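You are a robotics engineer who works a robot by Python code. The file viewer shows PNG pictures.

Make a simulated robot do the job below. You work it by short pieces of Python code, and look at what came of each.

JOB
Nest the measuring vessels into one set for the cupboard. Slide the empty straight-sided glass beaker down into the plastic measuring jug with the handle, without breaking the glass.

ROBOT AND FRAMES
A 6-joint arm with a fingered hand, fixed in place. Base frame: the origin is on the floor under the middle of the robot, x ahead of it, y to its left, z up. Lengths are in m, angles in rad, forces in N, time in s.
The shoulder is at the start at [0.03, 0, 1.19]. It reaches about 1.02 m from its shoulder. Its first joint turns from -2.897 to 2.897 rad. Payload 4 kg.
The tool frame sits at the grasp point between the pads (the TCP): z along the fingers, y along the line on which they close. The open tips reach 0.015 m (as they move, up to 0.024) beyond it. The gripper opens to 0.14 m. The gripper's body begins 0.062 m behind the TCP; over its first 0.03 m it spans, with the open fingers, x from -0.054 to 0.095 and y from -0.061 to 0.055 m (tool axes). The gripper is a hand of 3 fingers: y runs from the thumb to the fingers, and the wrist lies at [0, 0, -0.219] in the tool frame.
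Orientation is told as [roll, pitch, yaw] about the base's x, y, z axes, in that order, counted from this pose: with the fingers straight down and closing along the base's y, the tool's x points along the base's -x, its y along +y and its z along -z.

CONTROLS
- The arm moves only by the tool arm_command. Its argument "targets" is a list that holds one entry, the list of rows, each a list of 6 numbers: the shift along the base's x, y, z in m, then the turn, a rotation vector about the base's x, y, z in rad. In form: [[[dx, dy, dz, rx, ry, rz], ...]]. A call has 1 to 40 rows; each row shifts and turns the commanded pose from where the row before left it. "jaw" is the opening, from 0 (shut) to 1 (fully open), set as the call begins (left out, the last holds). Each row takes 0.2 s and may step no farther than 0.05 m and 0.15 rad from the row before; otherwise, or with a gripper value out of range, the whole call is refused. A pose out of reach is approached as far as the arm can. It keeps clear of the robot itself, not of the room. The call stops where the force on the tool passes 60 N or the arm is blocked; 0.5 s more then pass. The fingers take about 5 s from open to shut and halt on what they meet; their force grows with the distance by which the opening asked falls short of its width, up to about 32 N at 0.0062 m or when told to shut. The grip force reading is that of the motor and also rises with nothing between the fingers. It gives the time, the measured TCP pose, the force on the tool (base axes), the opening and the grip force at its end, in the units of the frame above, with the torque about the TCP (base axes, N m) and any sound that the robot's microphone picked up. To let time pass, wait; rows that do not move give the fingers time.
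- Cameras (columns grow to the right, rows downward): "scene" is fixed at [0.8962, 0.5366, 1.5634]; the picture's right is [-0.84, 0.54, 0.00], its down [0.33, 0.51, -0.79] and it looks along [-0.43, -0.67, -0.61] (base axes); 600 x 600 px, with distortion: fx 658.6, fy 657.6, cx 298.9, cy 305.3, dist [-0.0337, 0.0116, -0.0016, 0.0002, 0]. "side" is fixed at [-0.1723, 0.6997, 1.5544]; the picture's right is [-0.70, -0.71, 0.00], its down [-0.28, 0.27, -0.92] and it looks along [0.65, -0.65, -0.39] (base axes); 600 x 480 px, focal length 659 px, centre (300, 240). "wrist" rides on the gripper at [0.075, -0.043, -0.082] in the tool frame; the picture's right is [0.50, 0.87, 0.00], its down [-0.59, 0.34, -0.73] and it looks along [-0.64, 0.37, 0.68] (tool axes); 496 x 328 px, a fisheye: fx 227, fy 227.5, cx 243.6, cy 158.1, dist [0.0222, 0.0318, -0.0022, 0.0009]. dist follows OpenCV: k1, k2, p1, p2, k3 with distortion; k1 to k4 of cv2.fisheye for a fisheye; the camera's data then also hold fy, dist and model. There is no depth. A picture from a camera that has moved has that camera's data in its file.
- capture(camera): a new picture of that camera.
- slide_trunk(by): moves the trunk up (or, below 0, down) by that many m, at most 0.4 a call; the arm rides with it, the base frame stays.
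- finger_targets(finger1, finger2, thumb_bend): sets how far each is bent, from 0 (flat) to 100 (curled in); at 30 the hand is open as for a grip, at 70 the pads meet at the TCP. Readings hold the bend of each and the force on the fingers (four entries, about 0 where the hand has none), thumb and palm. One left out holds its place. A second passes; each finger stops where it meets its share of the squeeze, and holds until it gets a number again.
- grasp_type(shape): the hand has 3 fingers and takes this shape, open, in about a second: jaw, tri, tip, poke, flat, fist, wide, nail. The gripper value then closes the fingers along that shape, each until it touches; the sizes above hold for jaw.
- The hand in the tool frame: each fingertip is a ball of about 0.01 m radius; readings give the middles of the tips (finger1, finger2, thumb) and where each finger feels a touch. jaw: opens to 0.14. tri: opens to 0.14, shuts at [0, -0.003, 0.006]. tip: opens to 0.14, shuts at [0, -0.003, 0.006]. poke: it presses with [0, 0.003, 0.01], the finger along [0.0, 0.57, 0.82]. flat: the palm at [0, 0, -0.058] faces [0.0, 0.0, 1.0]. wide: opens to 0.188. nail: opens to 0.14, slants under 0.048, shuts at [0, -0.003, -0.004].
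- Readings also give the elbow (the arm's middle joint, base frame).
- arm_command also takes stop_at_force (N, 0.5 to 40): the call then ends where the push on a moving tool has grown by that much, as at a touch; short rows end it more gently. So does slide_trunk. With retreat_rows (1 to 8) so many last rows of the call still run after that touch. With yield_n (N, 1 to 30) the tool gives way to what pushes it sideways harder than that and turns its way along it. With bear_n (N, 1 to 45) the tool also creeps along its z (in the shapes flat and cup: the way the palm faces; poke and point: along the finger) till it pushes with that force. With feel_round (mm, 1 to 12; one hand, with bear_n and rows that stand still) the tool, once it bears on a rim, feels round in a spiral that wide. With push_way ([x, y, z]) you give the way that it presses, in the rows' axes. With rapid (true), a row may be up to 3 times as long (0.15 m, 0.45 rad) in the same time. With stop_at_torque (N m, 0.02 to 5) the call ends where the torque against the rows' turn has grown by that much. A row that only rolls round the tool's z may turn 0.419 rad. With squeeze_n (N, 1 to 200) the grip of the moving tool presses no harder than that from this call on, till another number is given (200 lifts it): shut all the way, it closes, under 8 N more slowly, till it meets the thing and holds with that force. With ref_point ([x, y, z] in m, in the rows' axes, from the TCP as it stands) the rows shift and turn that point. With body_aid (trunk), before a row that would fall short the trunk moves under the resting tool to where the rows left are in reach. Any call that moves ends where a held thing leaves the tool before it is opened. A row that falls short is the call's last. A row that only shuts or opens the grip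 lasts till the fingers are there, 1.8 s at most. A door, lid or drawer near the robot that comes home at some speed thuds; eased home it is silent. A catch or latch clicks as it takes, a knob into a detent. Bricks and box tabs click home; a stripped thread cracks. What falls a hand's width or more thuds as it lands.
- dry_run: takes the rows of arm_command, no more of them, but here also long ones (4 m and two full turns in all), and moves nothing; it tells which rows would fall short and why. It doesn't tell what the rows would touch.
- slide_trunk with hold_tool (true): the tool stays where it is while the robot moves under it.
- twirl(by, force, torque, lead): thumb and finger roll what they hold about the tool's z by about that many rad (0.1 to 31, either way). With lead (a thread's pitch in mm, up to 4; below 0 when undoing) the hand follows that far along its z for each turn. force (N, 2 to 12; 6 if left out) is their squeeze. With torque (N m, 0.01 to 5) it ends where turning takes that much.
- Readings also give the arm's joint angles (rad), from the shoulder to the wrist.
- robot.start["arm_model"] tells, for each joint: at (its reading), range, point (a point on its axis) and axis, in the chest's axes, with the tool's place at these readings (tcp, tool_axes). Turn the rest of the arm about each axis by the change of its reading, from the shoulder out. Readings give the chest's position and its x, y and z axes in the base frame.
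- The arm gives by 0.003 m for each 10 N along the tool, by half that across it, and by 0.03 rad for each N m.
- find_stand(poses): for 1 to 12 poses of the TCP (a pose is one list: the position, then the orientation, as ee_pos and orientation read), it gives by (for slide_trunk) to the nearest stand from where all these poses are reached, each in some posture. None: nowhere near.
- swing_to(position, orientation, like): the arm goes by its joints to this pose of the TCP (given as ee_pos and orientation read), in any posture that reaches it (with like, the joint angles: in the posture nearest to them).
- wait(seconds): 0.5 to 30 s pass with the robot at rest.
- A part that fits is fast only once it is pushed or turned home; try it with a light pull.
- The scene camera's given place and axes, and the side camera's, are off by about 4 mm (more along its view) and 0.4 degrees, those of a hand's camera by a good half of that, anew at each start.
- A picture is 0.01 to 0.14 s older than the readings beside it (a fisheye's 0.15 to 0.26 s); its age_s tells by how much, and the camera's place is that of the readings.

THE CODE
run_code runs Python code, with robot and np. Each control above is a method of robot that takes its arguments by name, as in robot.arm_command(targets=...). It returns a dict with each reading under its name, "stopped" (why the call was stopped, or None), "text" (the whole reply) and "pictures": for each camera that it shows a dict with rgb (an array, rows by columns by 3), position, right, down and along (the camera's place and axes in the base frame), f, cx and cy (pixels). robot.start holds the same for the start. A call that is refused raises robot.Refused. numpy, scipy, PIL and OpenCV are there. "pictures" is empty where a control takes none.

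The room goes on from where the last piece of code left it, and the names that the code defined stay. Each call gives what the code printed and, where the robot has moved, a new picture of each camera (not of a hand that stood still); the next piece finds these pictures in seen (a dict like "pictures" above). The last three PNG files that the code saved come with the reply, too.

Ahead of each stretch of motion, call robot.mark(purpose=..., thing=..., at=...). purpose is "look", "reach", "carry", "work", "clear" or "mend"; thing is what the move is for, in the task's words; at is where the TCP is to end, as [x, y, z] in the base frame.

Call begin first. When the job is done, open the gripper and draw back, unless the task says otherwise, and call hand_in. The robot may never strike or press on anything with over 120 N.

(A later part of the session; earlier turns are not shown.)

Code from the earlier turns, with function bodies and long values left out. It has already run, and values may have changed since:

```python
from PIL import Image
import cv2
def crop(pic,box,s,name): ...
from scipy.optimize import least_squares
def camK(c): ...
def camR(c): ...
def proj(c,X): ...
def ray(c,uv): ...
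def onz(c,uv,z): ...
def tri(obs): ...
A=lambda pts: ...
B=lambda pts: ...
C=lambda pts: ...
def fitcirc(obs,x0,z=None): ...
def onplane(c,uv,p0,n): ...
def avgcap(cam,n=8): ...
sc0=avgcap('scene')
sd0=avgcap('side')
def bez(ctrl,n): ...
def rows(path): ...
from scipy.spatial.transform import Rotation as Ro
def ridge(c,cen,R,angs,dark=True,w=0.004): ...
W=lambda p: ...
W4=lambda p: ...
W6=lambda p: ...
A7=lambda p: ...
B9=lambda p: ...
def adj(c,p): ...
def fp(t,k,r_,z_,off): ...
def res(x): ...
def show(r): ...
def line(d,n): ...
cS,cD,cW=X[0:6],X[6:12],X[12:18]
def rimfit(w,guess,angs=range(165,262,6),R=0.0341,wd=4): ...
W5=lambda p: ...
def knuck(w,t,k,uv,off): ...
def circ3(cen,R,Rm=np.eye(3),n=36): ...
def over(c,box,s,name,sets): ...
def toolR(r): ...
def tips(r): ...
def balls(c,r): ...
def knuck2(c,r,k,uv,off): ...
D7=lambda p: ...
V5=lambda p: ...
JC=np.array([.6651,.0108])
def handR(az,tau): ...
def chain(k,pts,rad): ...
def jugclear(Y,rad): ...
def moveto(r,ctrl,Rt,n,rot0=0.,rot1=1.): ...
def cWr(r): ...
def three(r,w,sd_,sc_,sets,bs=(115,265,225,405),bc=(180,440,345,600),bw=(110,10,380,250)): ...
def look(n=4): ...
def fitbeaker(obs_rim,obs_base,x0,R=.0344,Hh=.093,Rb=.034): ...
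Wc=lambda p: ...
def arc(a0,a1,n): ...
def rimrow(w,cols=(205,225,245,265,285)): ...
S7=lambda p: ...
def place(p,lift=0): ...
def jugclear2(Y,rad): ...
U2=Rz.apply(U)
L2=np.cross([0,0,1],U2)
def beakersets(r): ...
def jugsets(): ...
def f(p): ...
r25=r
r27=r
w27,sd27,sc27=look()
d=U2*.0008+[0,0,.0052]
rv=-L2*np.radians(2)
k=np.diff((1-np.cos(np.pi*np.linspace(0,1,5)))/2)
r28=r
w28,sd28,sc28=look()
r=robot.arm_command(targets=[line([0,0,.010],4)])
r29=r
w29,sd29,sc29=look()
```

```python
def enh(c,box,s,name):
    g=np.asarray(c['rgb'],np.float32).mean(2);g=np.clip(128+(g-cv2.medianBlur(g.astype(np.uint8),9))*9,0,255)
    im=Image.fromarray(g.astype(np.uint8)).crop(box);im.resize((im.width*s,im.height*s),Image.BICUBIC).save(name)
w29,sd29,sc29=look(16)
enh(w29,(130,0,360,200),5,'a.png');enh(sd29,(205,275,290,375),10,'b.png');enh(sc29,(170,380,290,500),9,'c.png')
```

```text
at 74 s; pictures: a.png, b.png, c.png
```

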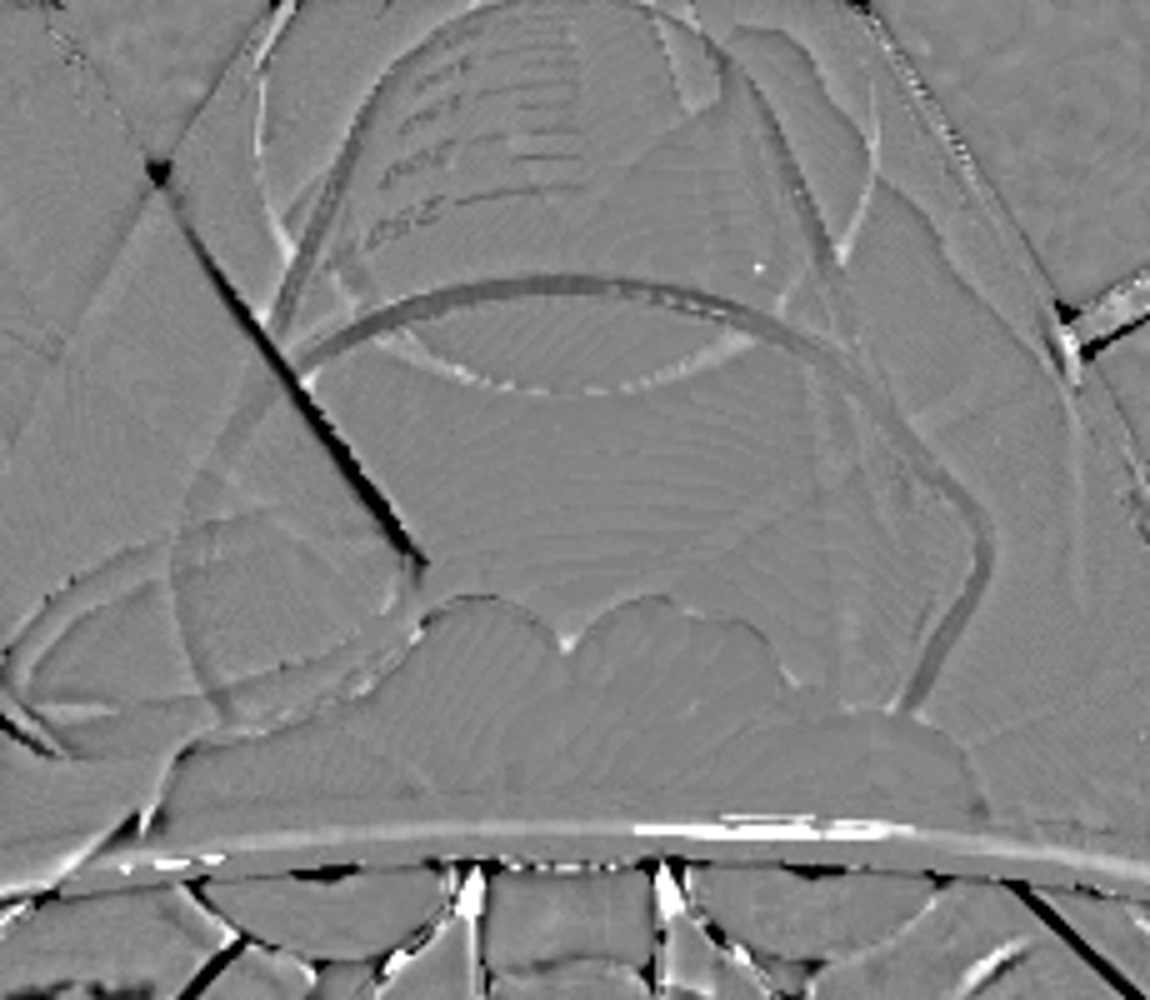

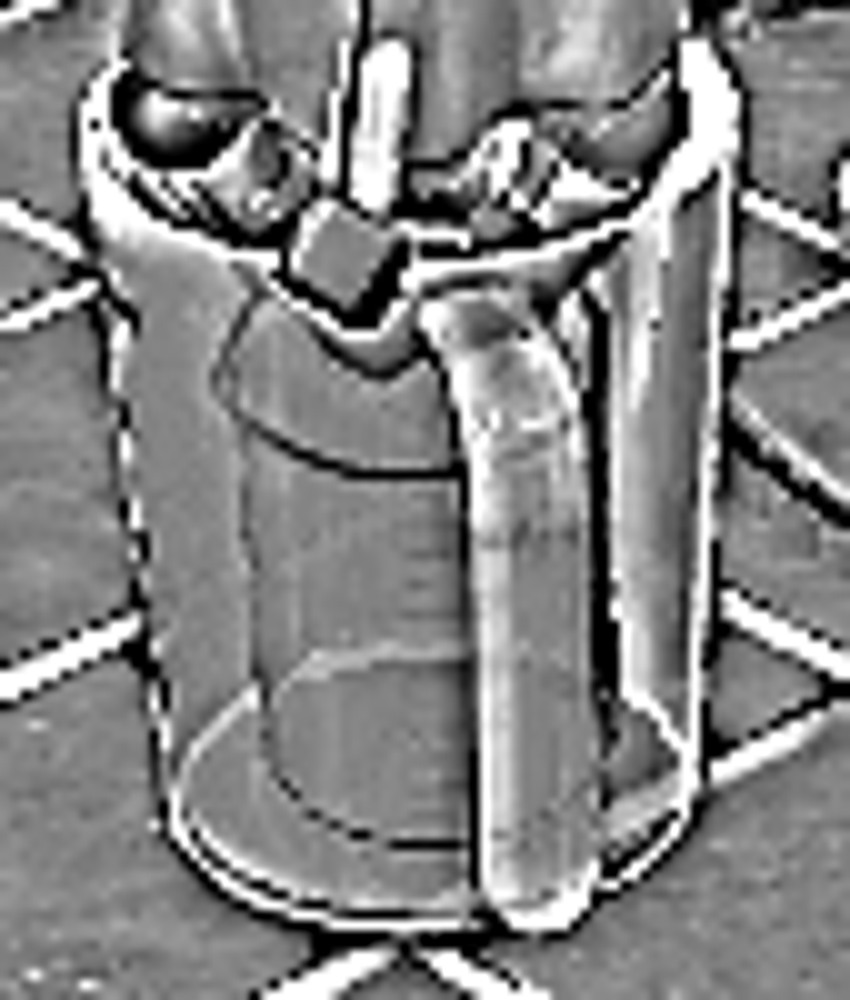

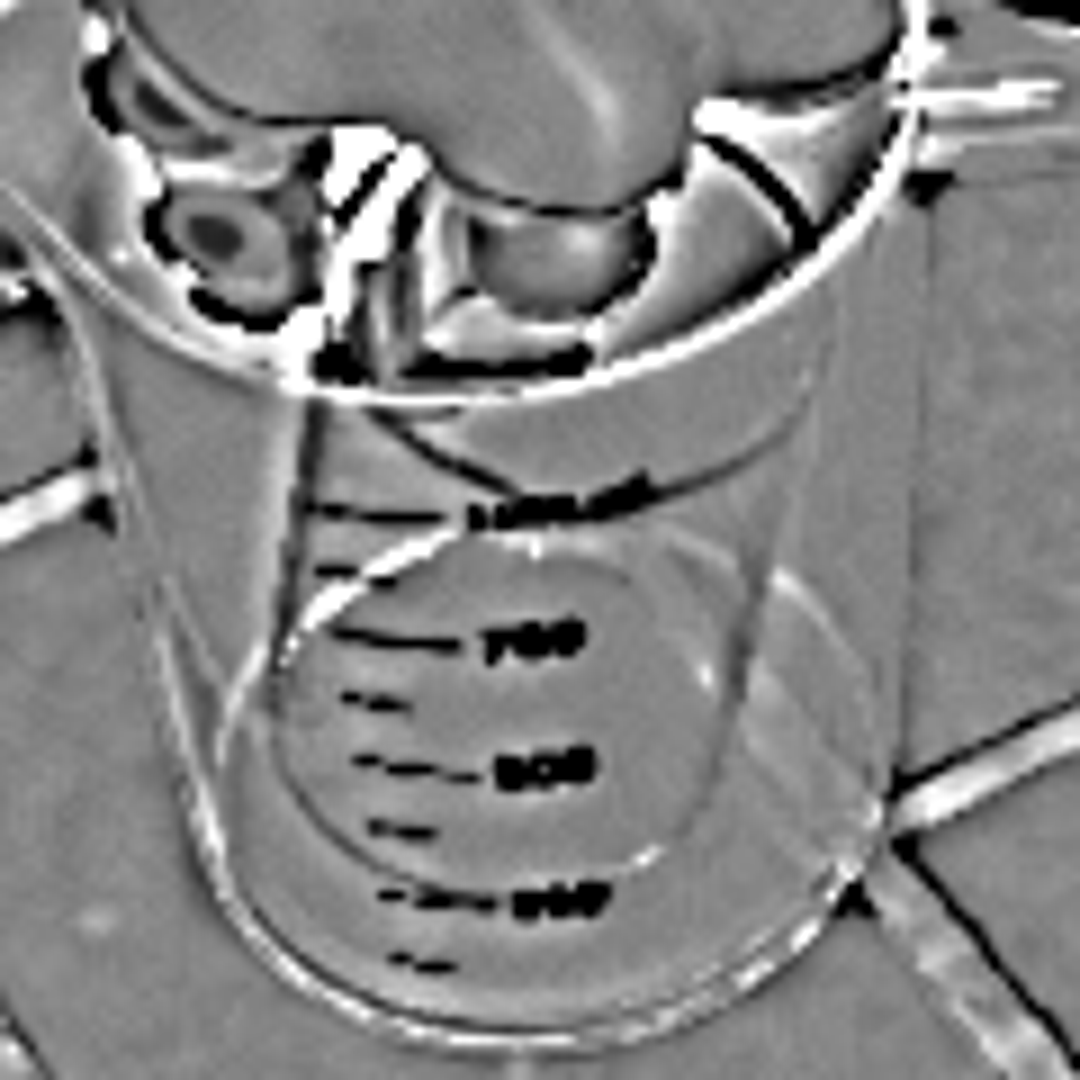

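```python
Ew=lambda p:np.array(p,float)/5+[130,0]-.5;Ed=lambda p:np.array(p,float)/10+[205,275]-.5;Es=lambda p:np.array(p,float)/9+[170,380]-.5
U=U2;L=L2
cw=adj(w29,cWr(r29));cd_=adj(sd29,cD);cs_=adj(sc29,cS)
cen,Rm=fitbeaker([(cw,Ew([(215,700),(180,600),(200,490),(250,415),(340,342),(440,299),(550,284),(660,295),(770,330)])),(cd_,Ed([(290,455),(350,470),(420,473),(460,470)])),(cs_,Es([(715,145),(770,190),(800,232),(770,445),(385,420),(365,185)]))],
 [(cs_,Es([(285,770),(320,820),(370,865),(640,862),(695,815)])),(cd_,Ed([(280,785),(330,825),(400,843),(455,845)]))],[.658,.018,.962,-.13,-.13])
jb2=fitcirc([(cs_,Es([(235,915),(320,1000),(430,1040),(530,1048),(640,1030),(760,975),(850,880)])),(cd_,Ed([(180,850),(250,900),(340,925),(420,930),(640,880),(690,820)]))],[.665,.01,.86,.05])
print(jb2)
q=W([(190,418),(184,396),(200,374),(250,354),(350,341),(480,334),(620,338),(720,352),(775,372),(797,396)])
def f(p):
    Y=onz(cw,q,p[2]);return np.r_[(np.hypot(Y[:,0]-p[0],Y[:,1]-p[1])-.0589)/.0005]
s=least_squares(f,[*JC,1.004],x_scale=.001);print(s.x.round(4),s.fun.round(1))
print((tips(r29)-cen)@Rm)
k21=knuck2(cs_,r29,1,Es((155,102)),.0117);k22=knuck2(cs_,r29,1,Es((215,237)),.0107);print(k21,k22)
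```

```text
top [0.6571 0.0165 0.9612] base [0.669  0.0034 0.8699] lean along U -11.0 lat 0.4 lowest 0.8624 rms 0.69
(array([0.6657, 0.0097, 0.8611, 0.0519]), array([-0.8,  0.3,  0.2,  0.2,  0.1,  0.2, -0.5,  0.6,  0.1, -0.5, -0.8,
        1.5, -0.6]))
[0.6649 0.0103 1.0063] [-0.6 -0.   0.8  0.9 -0.6 -0.6 -0.2  0.1 -0.   0.2]
[[ 0.02057717 -0.00744703 -0.0044968 ]
 [ 0.030197   -0.03016697 -0.00690578]
 [ 0.00779575 -0.01886172 -0.00449844]]
[ 0.036  -0.0223] [0.0244 0.0008]
at 74 s; pictures: none, as the robot has not moved
```

```python
JC=np.array([.6652,.0101])
T0=np.array(r29['ee_pos']);rel=cen-T0;bot=circ3(rel-Rm[:,2]*.094,.034,Rm);z0=(bot+T0)[:,2].min()
n=12;tt=np.linspace(0,1,n+1);sm=lambda x:(1-np.cos(np.pi*np.clip(x,0,1)))/2
ang=np.radians(7)*sm(tt/.8);topT=np.r_[JC,0]-U*.0155
pp=[]
for t,a in zip(tt,ang):
    Rr=Ro.from_rotvec(L*a);s_=sm(t/.8)
    c_=cen*(1-s_)+topT*s_;T=c_-Rr.apply(rel)
    T[2]=z0+.0015*sm(t/.2)-.003*sm((t-.7)/.3)-Rr.apply(bot)[:,2].min();pp.append(T)
pp=np.array(pp);print(pp.round(4))
rr=[[float(v) for v in np.r_[d,L*a]] for d,a in zip(np.diff(pp,axis=0),np.diff(ang))]
robot.mark(purpose="mend",thing="glass beaker",at=[float(v) for v in pp[-1]])
r=robot.arm_command(targets=[rr+[[0]*6]*3],stop_at_force=5);show(r);r30=r
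w30,sd30,sc30=look(12)
enh(w30,(130,0,360,200),5,'a.png');enh(sd30,(205,275,290,375),10,'b.png');enh(sc30,(170,380,290,500),9,'c.png')
```

```text
[[0.6739 0.0011 0.9667]
 [0.6738 0.0012 0.9671]
 [0.6737 0.0015 0.9676]
 [0.6734 0.002  0.9671]
 [0.6731 0.0027 0.9664]
 [0.6727 0.0034 0.9655]
 [0.6723 0.0041 0.9646]
 [0.672  0.0047 0.9638]
 [0.6718 0.0052 0.9632]
 [0.6716 0.0054 0.9626]
 [0.6716 0.0055 0.9615]
 [0.6716 0.0055 0.9603]
 [0.6716 0.0055 0.9598]]
{'stopped': None, 'time': 77.5, 'ee_pos': [0.6699, 0.0039, 0.9576], 'orientation': [0.07, -0.114, -1.336], 'wrist_force': [-0.2, -0.7, -0.3], 'mean force': [0.12, 0.03, -0.42], 'wrist_torque': [-0.01, -0.01, -0.01], 'finger_gap': 0.0023, 'gripper_force': 2.3, 'bend': [71.0, 61.0, 75.0], 'finger forces': [1.1, 1.4, 0.1, 0.1, 1.2, 0.0], 'fingertips': [[0.0077, 0.005, 0.0054], [-0.0165, 0.0089, 0.0091], [-0.0004, -0.0101, 0.0052]], 'touch': [[0.0129, 0.019, -0.0037], [-0.0092, 0.0045, 0.0082], [-0.0101, -0.0224, -0.0031]]}
at 78 s; pictures: scene, wrist, side, a.png, b.png, c.png
```

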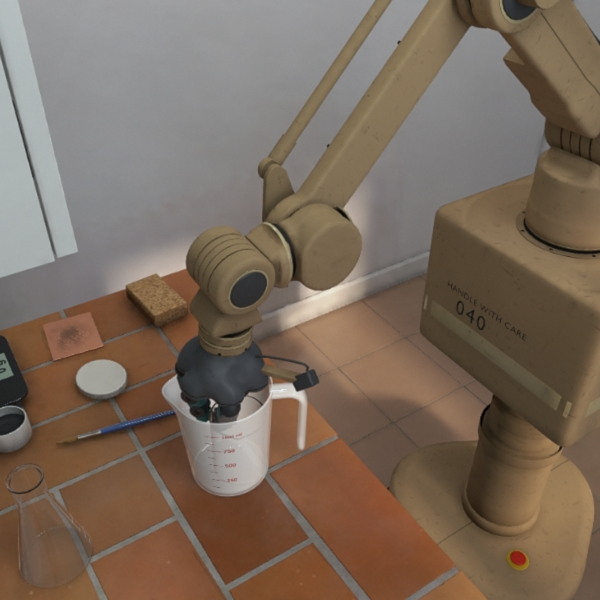

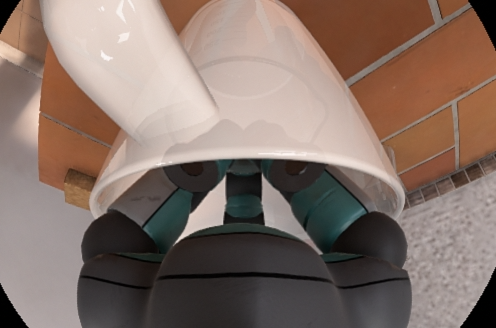

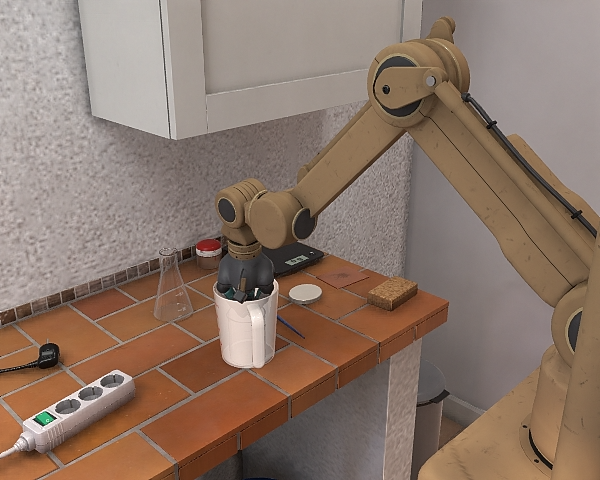

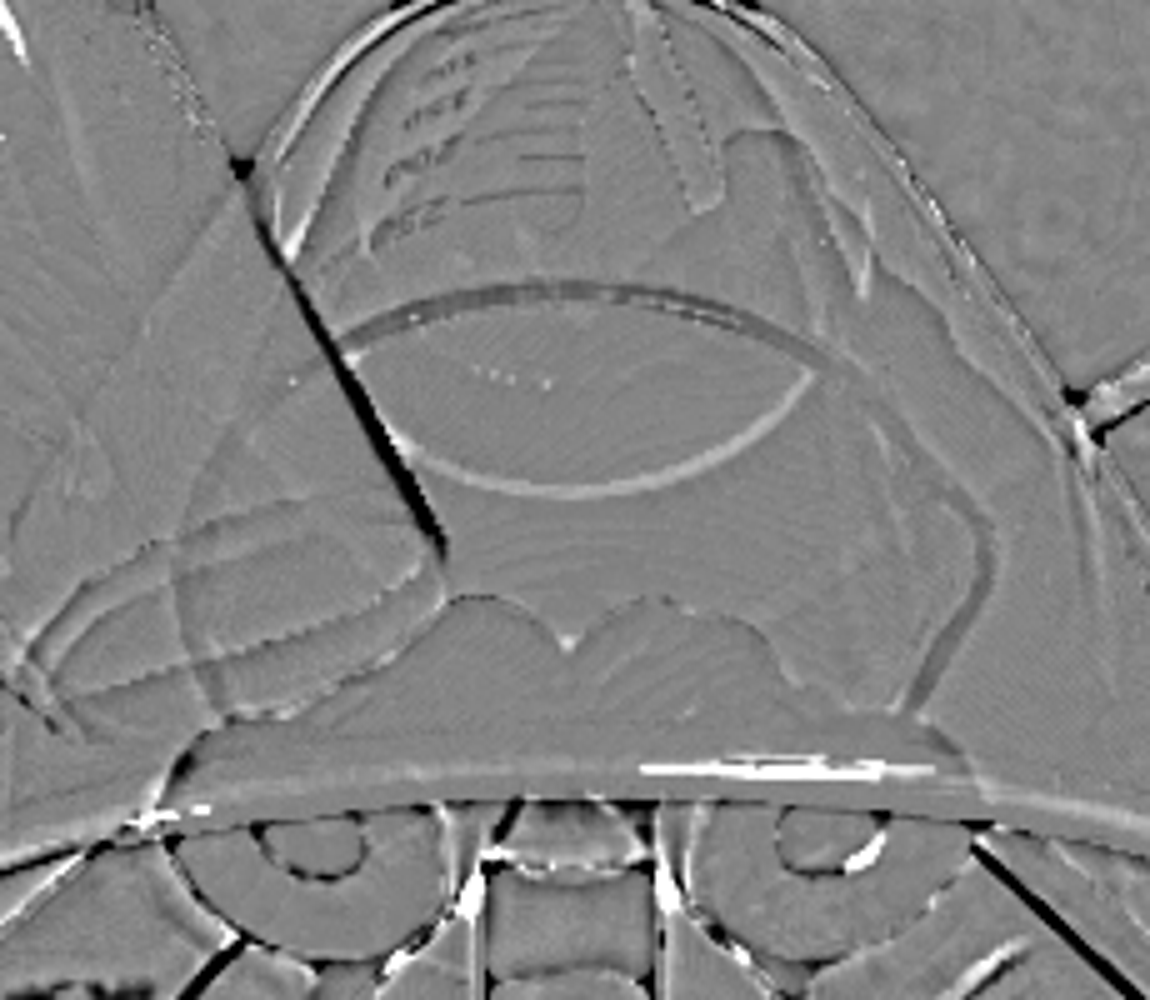

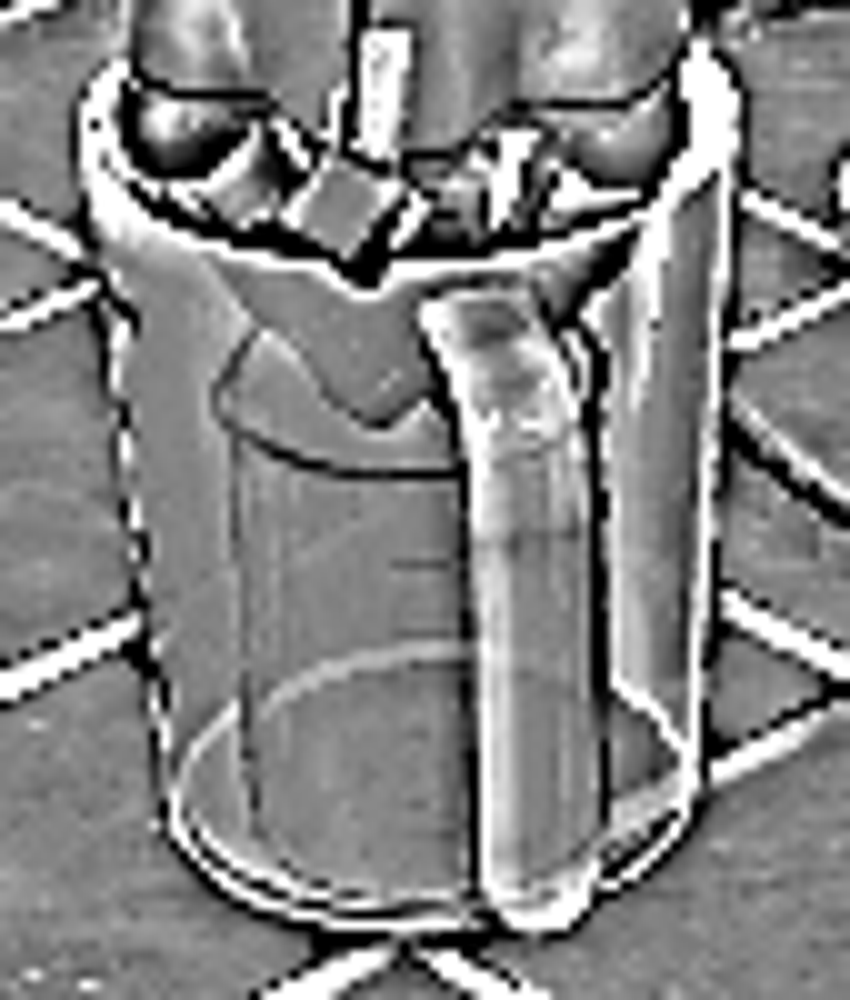

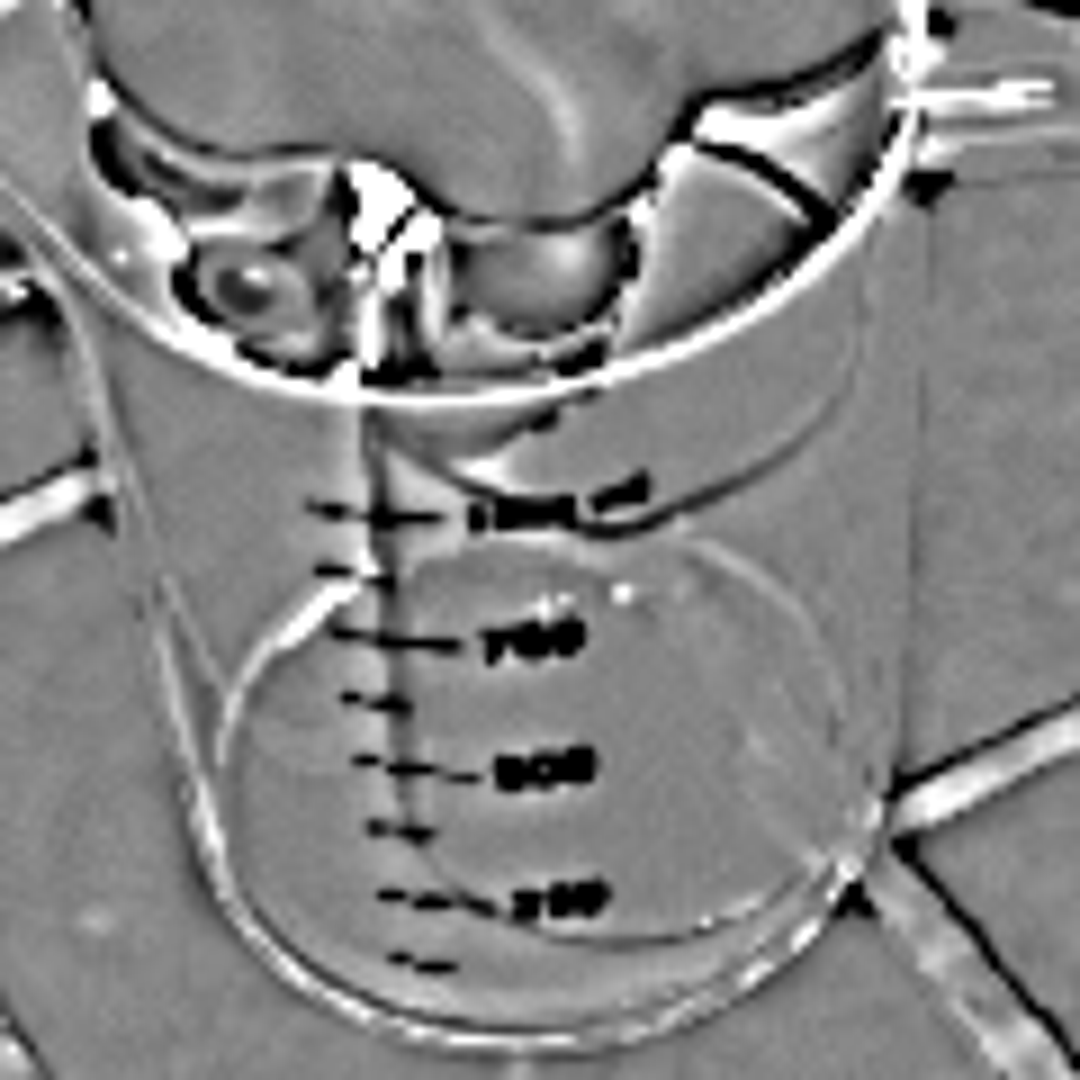

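```python
robot.mark(purpose="clear",thing="glass beaker",at=[0.670,0.004,1.06])
r=robot.finger_targets(finger2=63.5);show(r);r31=r
w31,sd31,sc31=look(8)
enh(w31,(130,0,360,200),5,'a.png');crop(sc31,(140,340,320,510),6,'b.png');enh(sc31,(170,380,290,500),9,'c.png')
```

```text
{'stopped': None, 'time': 78.6, 'ee_pos': [0.6697, 0.0041, 0.9577], 'orientation': [0.07, -0.114, -1.336], 'wrist_force': [-0.6, 0.8, 0.7], 'mean force': [0.05, -0.03, -0.17], 'wrist_torque': [-0.04, -0.01, 0.01], 'finger_gap': 0.0024, 'gripper_force': 0.4, 'bend': [71.0, 57.0, 75.0], 'finger forces': [0.1, 0.8, 0.0, 0.1, 0.0, 0.0], 'fingertips': [[0.0088, 0.0047, 0.0054], [-0.023, 0.0126, 0.0111], [-0.0004, -0.0101, 0.0052]], 'touch': [None, [-0.0465, 0.025, -0.0205], None]}
at 79 s; pictures: scene, wrist, side, a.png, b.png, c.png
```

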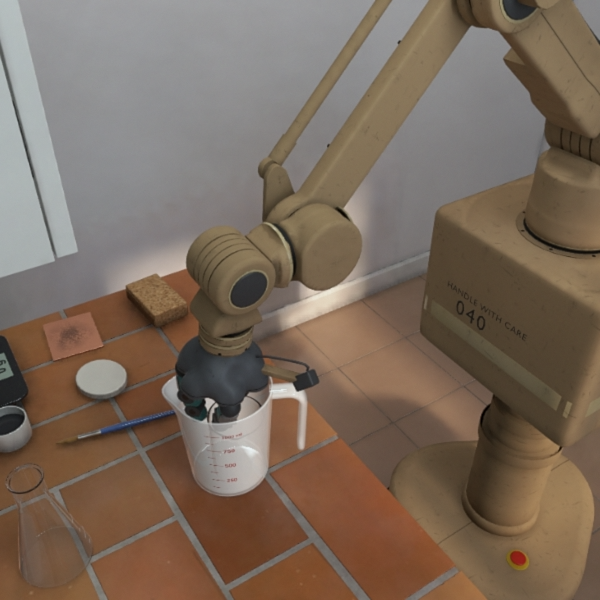

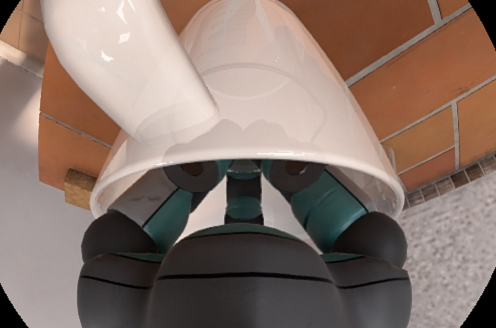

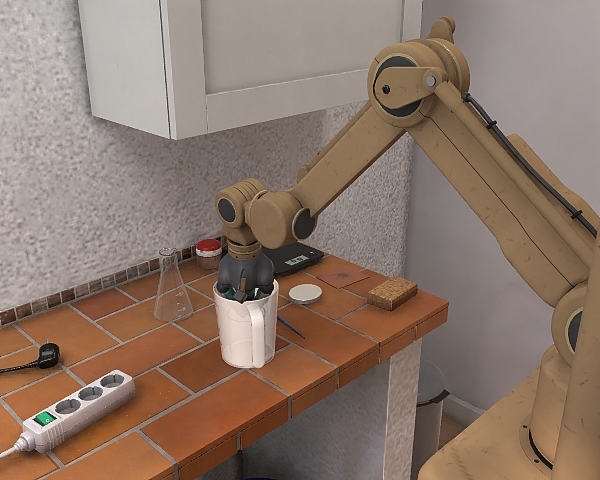

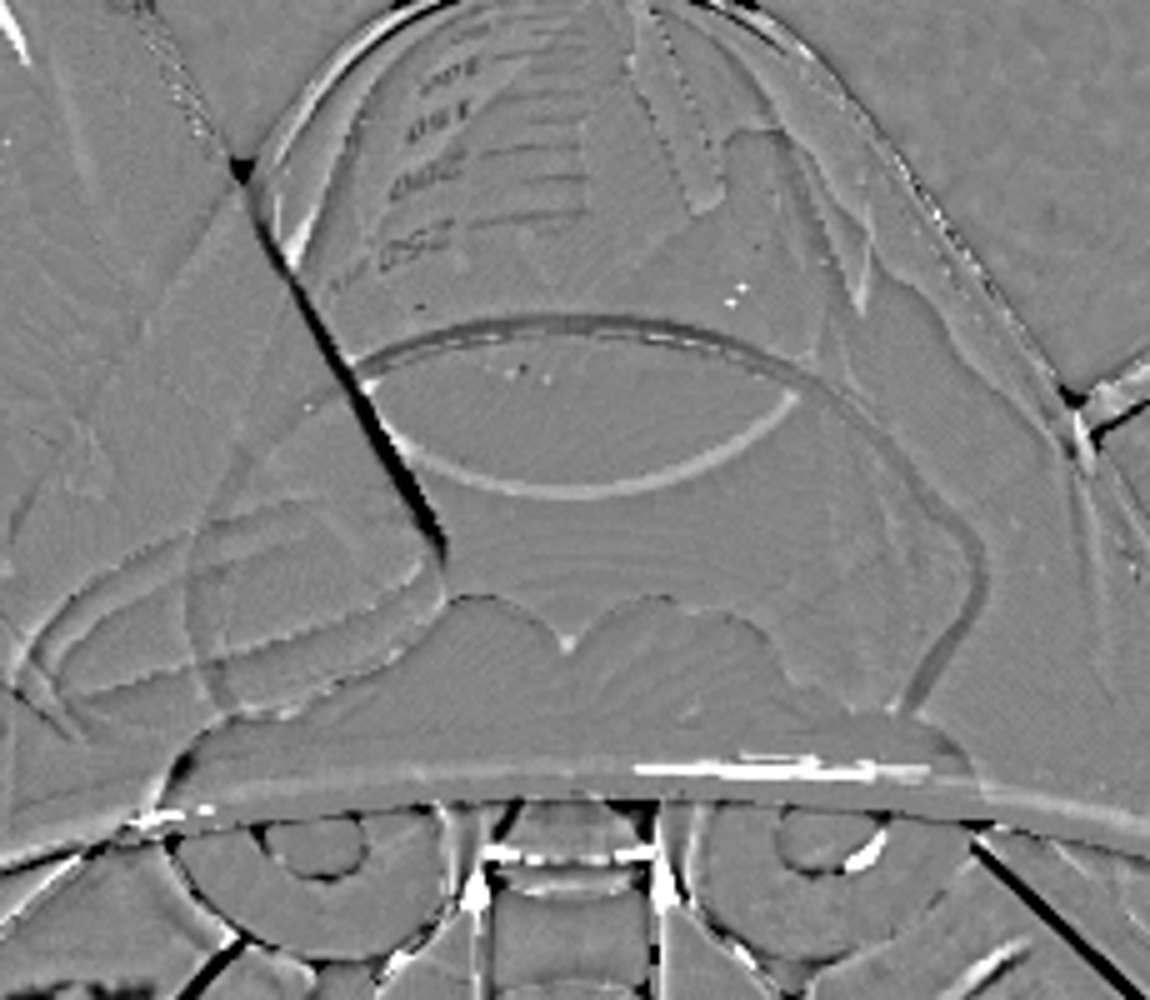

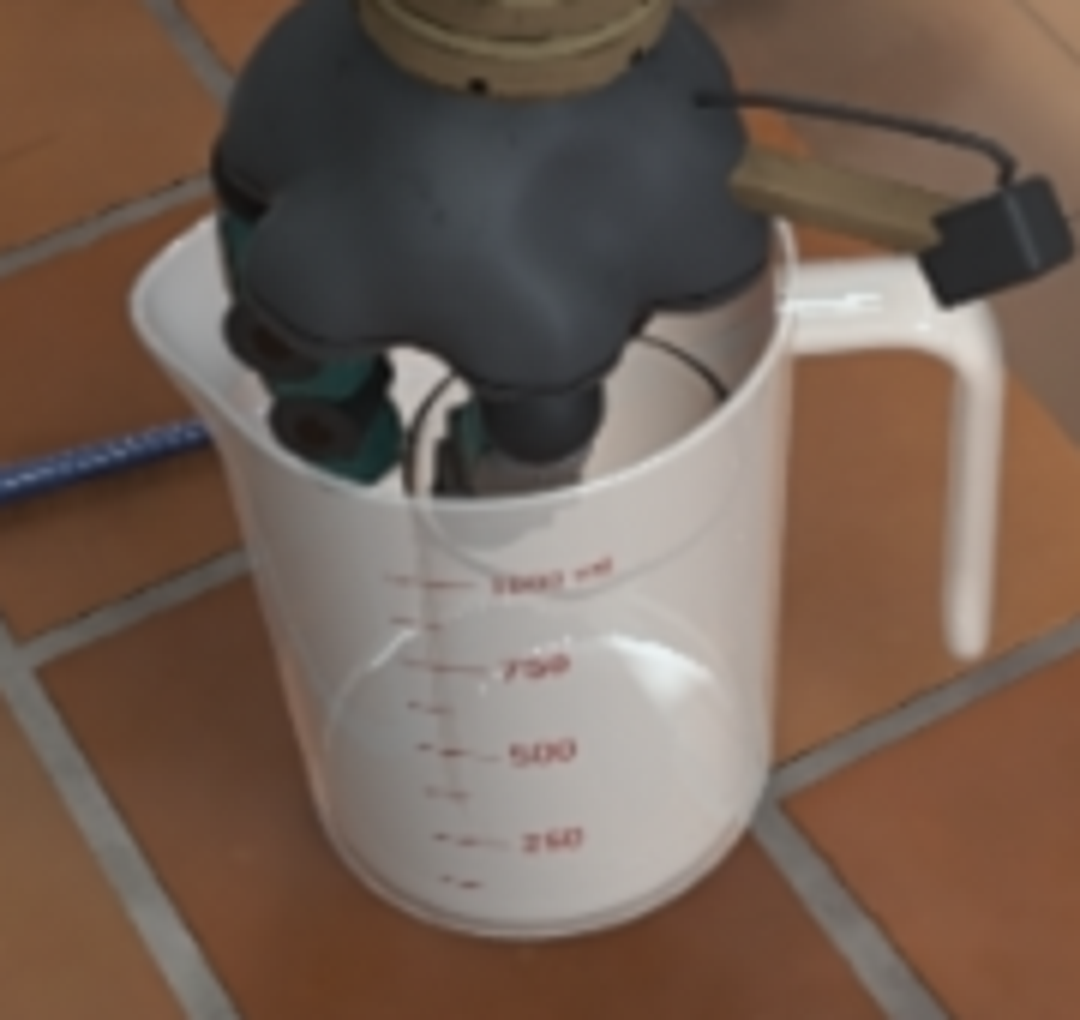

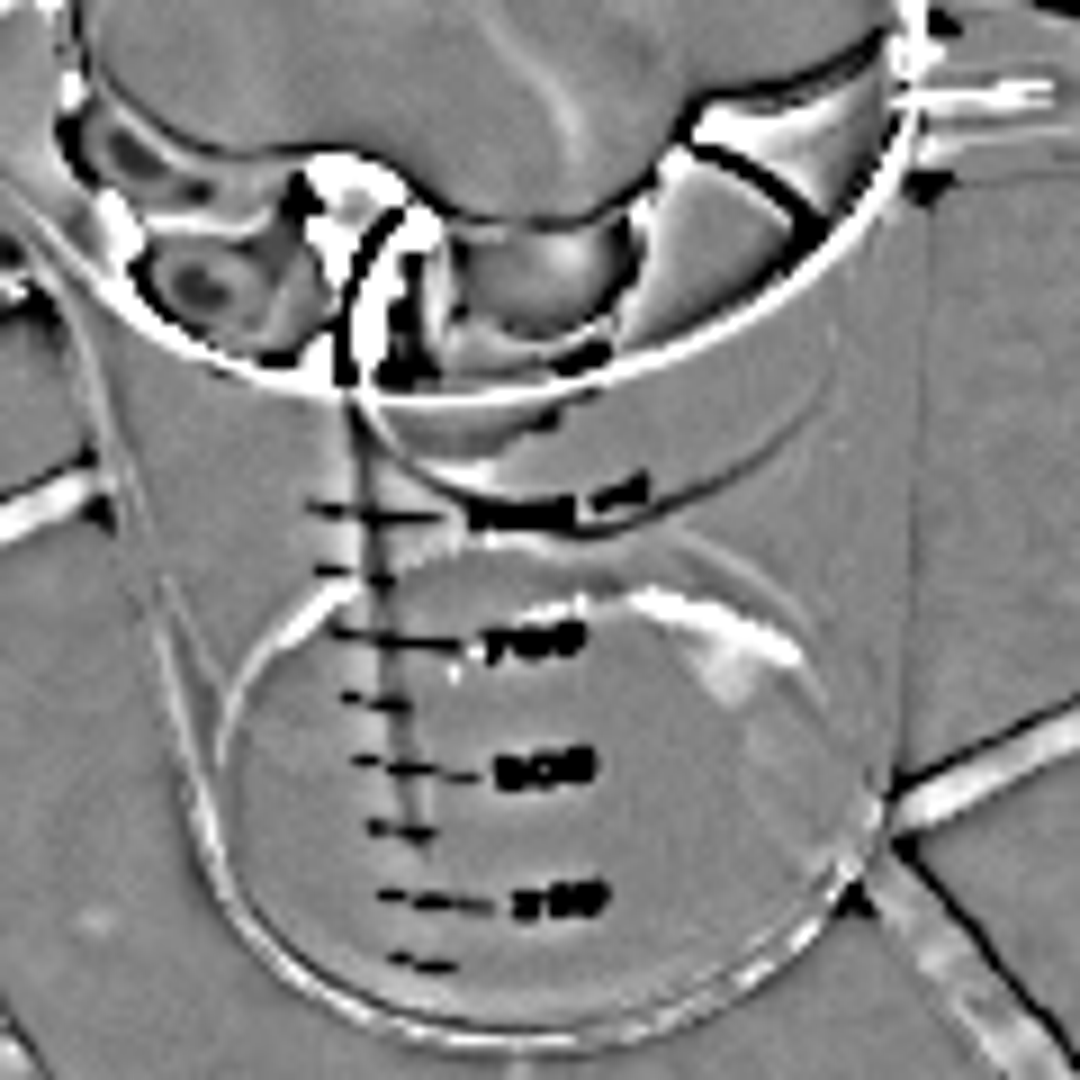

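```python
robot.mark(purpose="clear",thing="glass beaker",at=[0.665,0.009,1.06])
r=robot.arm_command(targets=[line([0,0,.019],4)]);show(r)
ff=r['finger forces']
if not r['stopped'] and ff[0]<.4 and ff[4]<.4 and ff[1]<1.5:
    r=robot.arm_command(targets=[rows(bez([[0,0,0],-U*.007+[0,0,.025],-U*.007+[0,0,.082]],8))]);show(r)
r32=r
w32,sd32,sc32=look(8)
crop(w32,(0,0,496,328),2,'a.png');crop(sc32,(140,340,320,510),6,'b.png');enh(sd32,(205,265,290,375),9,'c.png')
```

```text
{'stopped': None, 'time': 79.7, 'ee_pos': [0.6699, 0.0039, 0.9778], 'orientation': [0.07, -0.114, -1.336], 'wrist_force': [-0.4, 0.0, -0.3], 'wrist_torque': [-0.01, 0.01, 0.01], 'finger_gap': 0.0024, 'gripper_force': 0.0, 'bend': [71.0, 55.0, 75.0], 'finger forces': [0.0, 0.0, 0.0, 0.0, 0.0, 0.0], 'fingertips': [[0.0088, 0.0047, 0.0054], [-0.0255, 0.0131, 0.0113], [-0.0004, -0.0101, 0.0052]]}
{'stopped': None, 'time': 81.7, 'ee_pos': [0.6666, 0.0104, 1.0593], 'orientation': [0.07, -0.114, -1.336], 'wrist_force': [0.2, 0.4, -0.1], 'wrist_torque': [-0.01, 0.0, 0.02], 'finger_gap': 0.0024, 'gripper_force': 0.1, 'bend': [71.0, 55.0, 75.0], 'finger forces': [0.0, 0.0, 0.0, 0.0, 0.1, 0.0], 'fingertips': [[0.0088, 0.0047, 0.0054], [-0.0255, 0.0131, 0.0113], [-0.0004, -0.0101, 0.0052]]}
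at 82 s; pictures: scene, wrist, side, a.png, b.png, c.png
```

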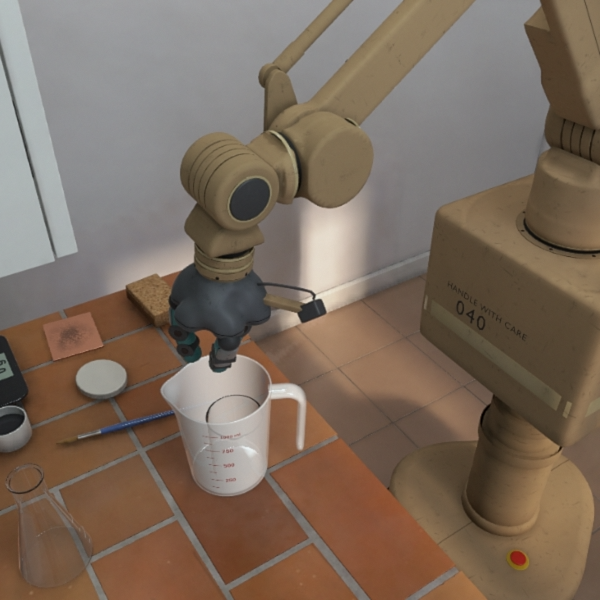

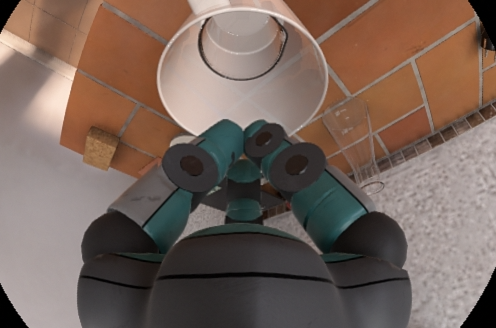

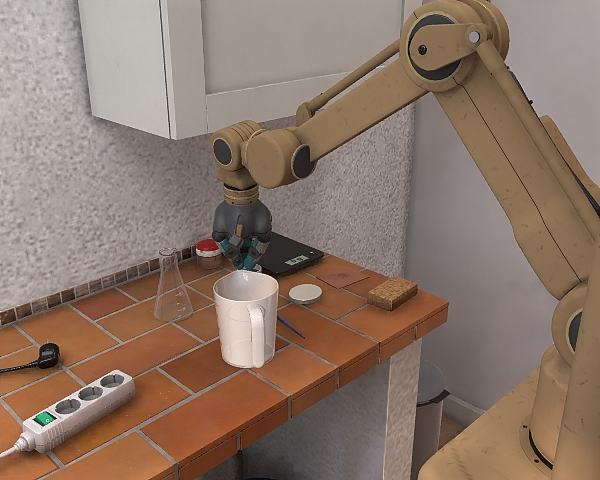

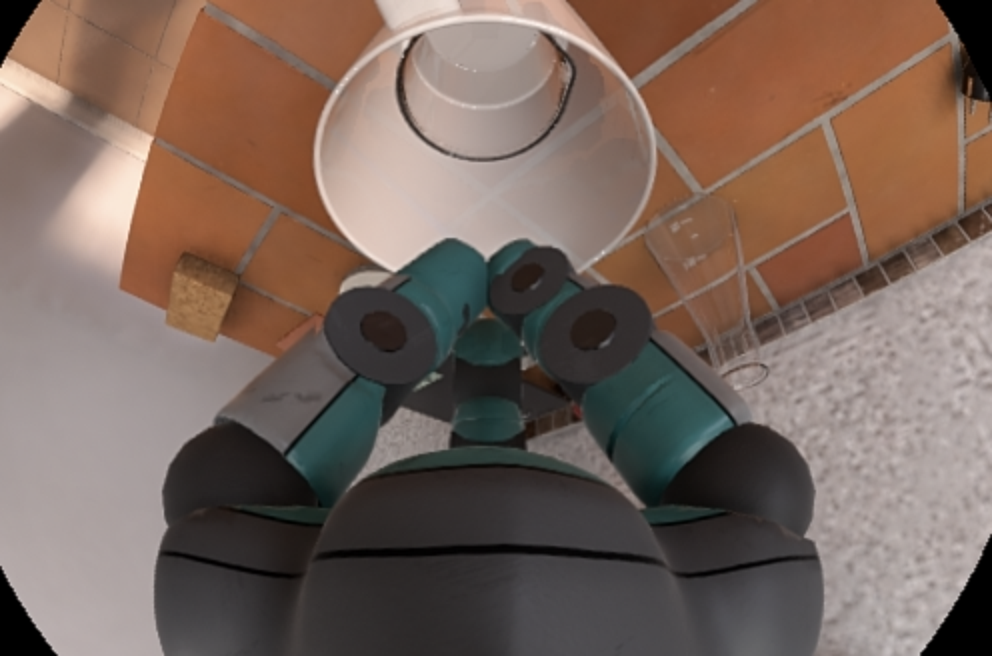

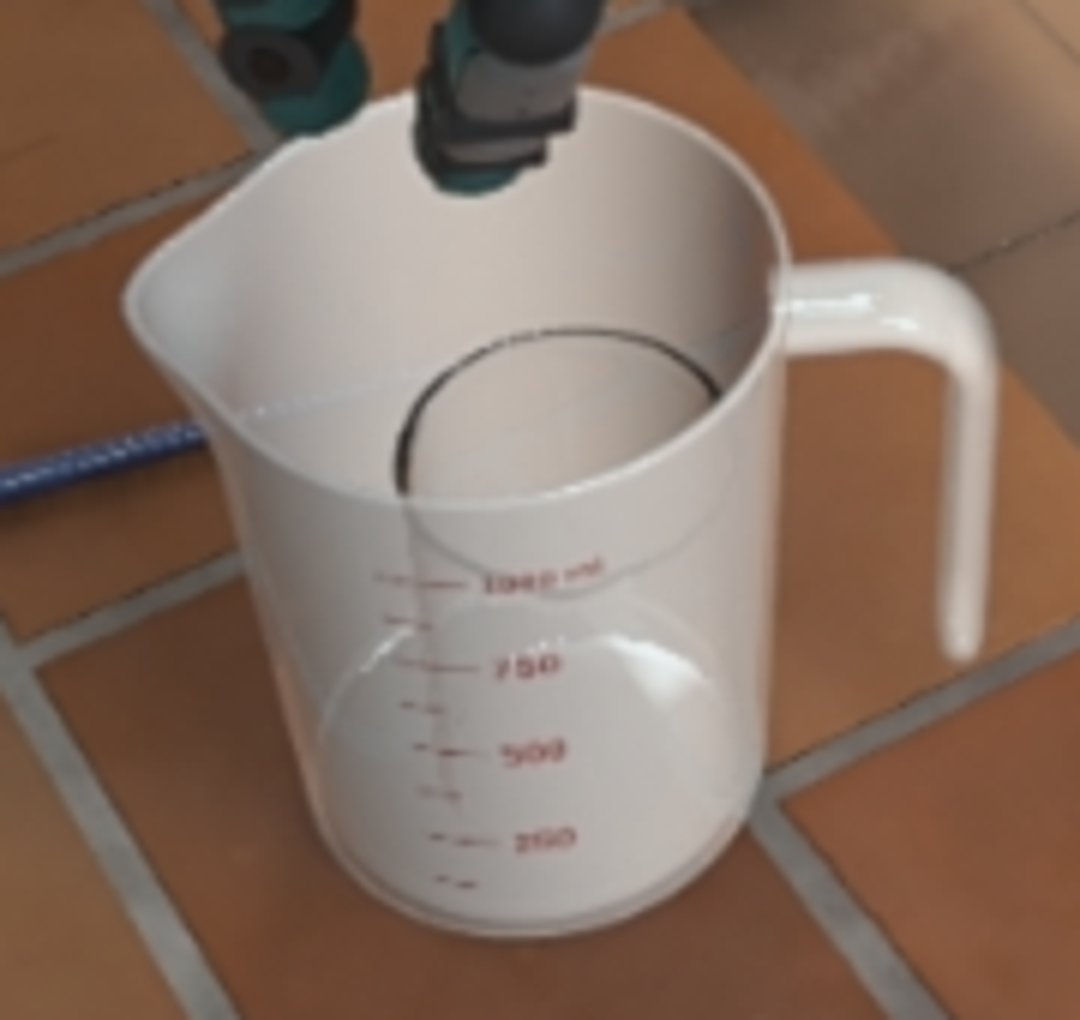

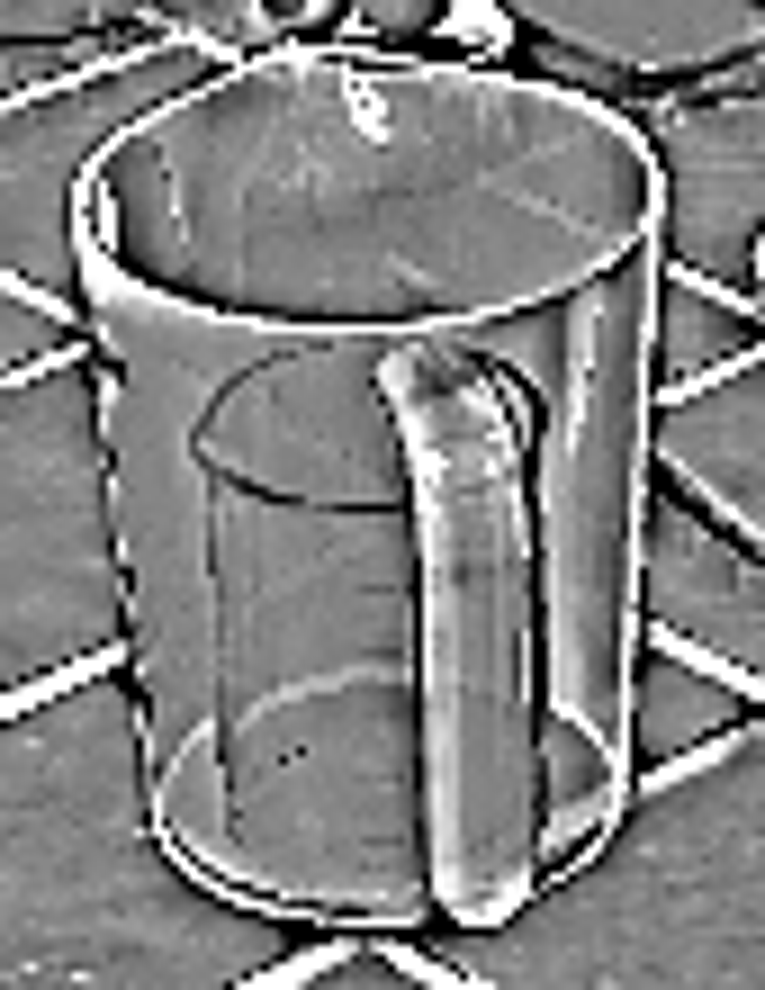

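```python
p0=np.array(r32['ee_pos']);E=np.array([.54,.01,1.20])
robot.mark(purpose="clear",thing="plastic measuring jug",at=[float(v) for v in E])
r=robot.arm_command(targets=[rows(bez([p0,p0+[-.01,0,.10],E],18))],jaw=1.0,squeeze_n=200);show(r);r33=r
w33,sd33,sc33=look(8)
for a,b,nm in[(sc0,sc33,'a.png'),(sd0,sd33,'b.png')]:
    Image.fromarray(np.dstack([a['rgb'].mean(2),b['rgb'].mean(2),b['rgb'].mean(2)]).astype(np.uint8)).save(nm)
print('beaker rim',fitcirc([(adj(sc32,cS),np.array([(402,460),(430,392),(490,347),(570,330),(650,343),(712,392)])/6+[140,340]-.5),(adj(w32,cWr(r32)),W([(402,65),(405,110),(435,146),(485,159),(530,145)])),(adj(sd32,cD),np.array([(290,500),(350,509),(400,508)])/9+[205,265]-.5)],[.657,.018,.957,.034]))
crop(sc33,(140,340,320,510),5,'c.png')
```

```text
{'stopped': None, 'time': 85.5, 'ee_pos': [0.5395, 0.0096, 1.2003], 'orientation': [0.071, -0.114, -1.336], 'wrist_force': [0.0, 0.6, 0.0], 'wrist_torque': [-0.01, -0.02, 0.01], 'finger_gap': 0.1394, 'gripper_force': 0.0, 'bend': [30.0, 30.0, 30.0], 'finger forces': [0.0, 0.1, 0.0, 0.1, 0.0, 0.0], 'fingertips': [[0.07, 0.0397, 0.0054], [-0.0697, 0.0407, 0.0045], [-0.0002, -0.0805, 0.0057]]}
beaker rim (array([0.6576, 0.0172, 0.9564, 0.0346]), array([-1.3, -0.7,  0.4,  0.4,  0.3, -0.6, -0.6, -0.6,  0.7,  1. ,  0.3,
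       -0.1,  0.2,  0.5]))
at 86 s; pictures: scene, wrist, side, a.png, b.png, c.png
```

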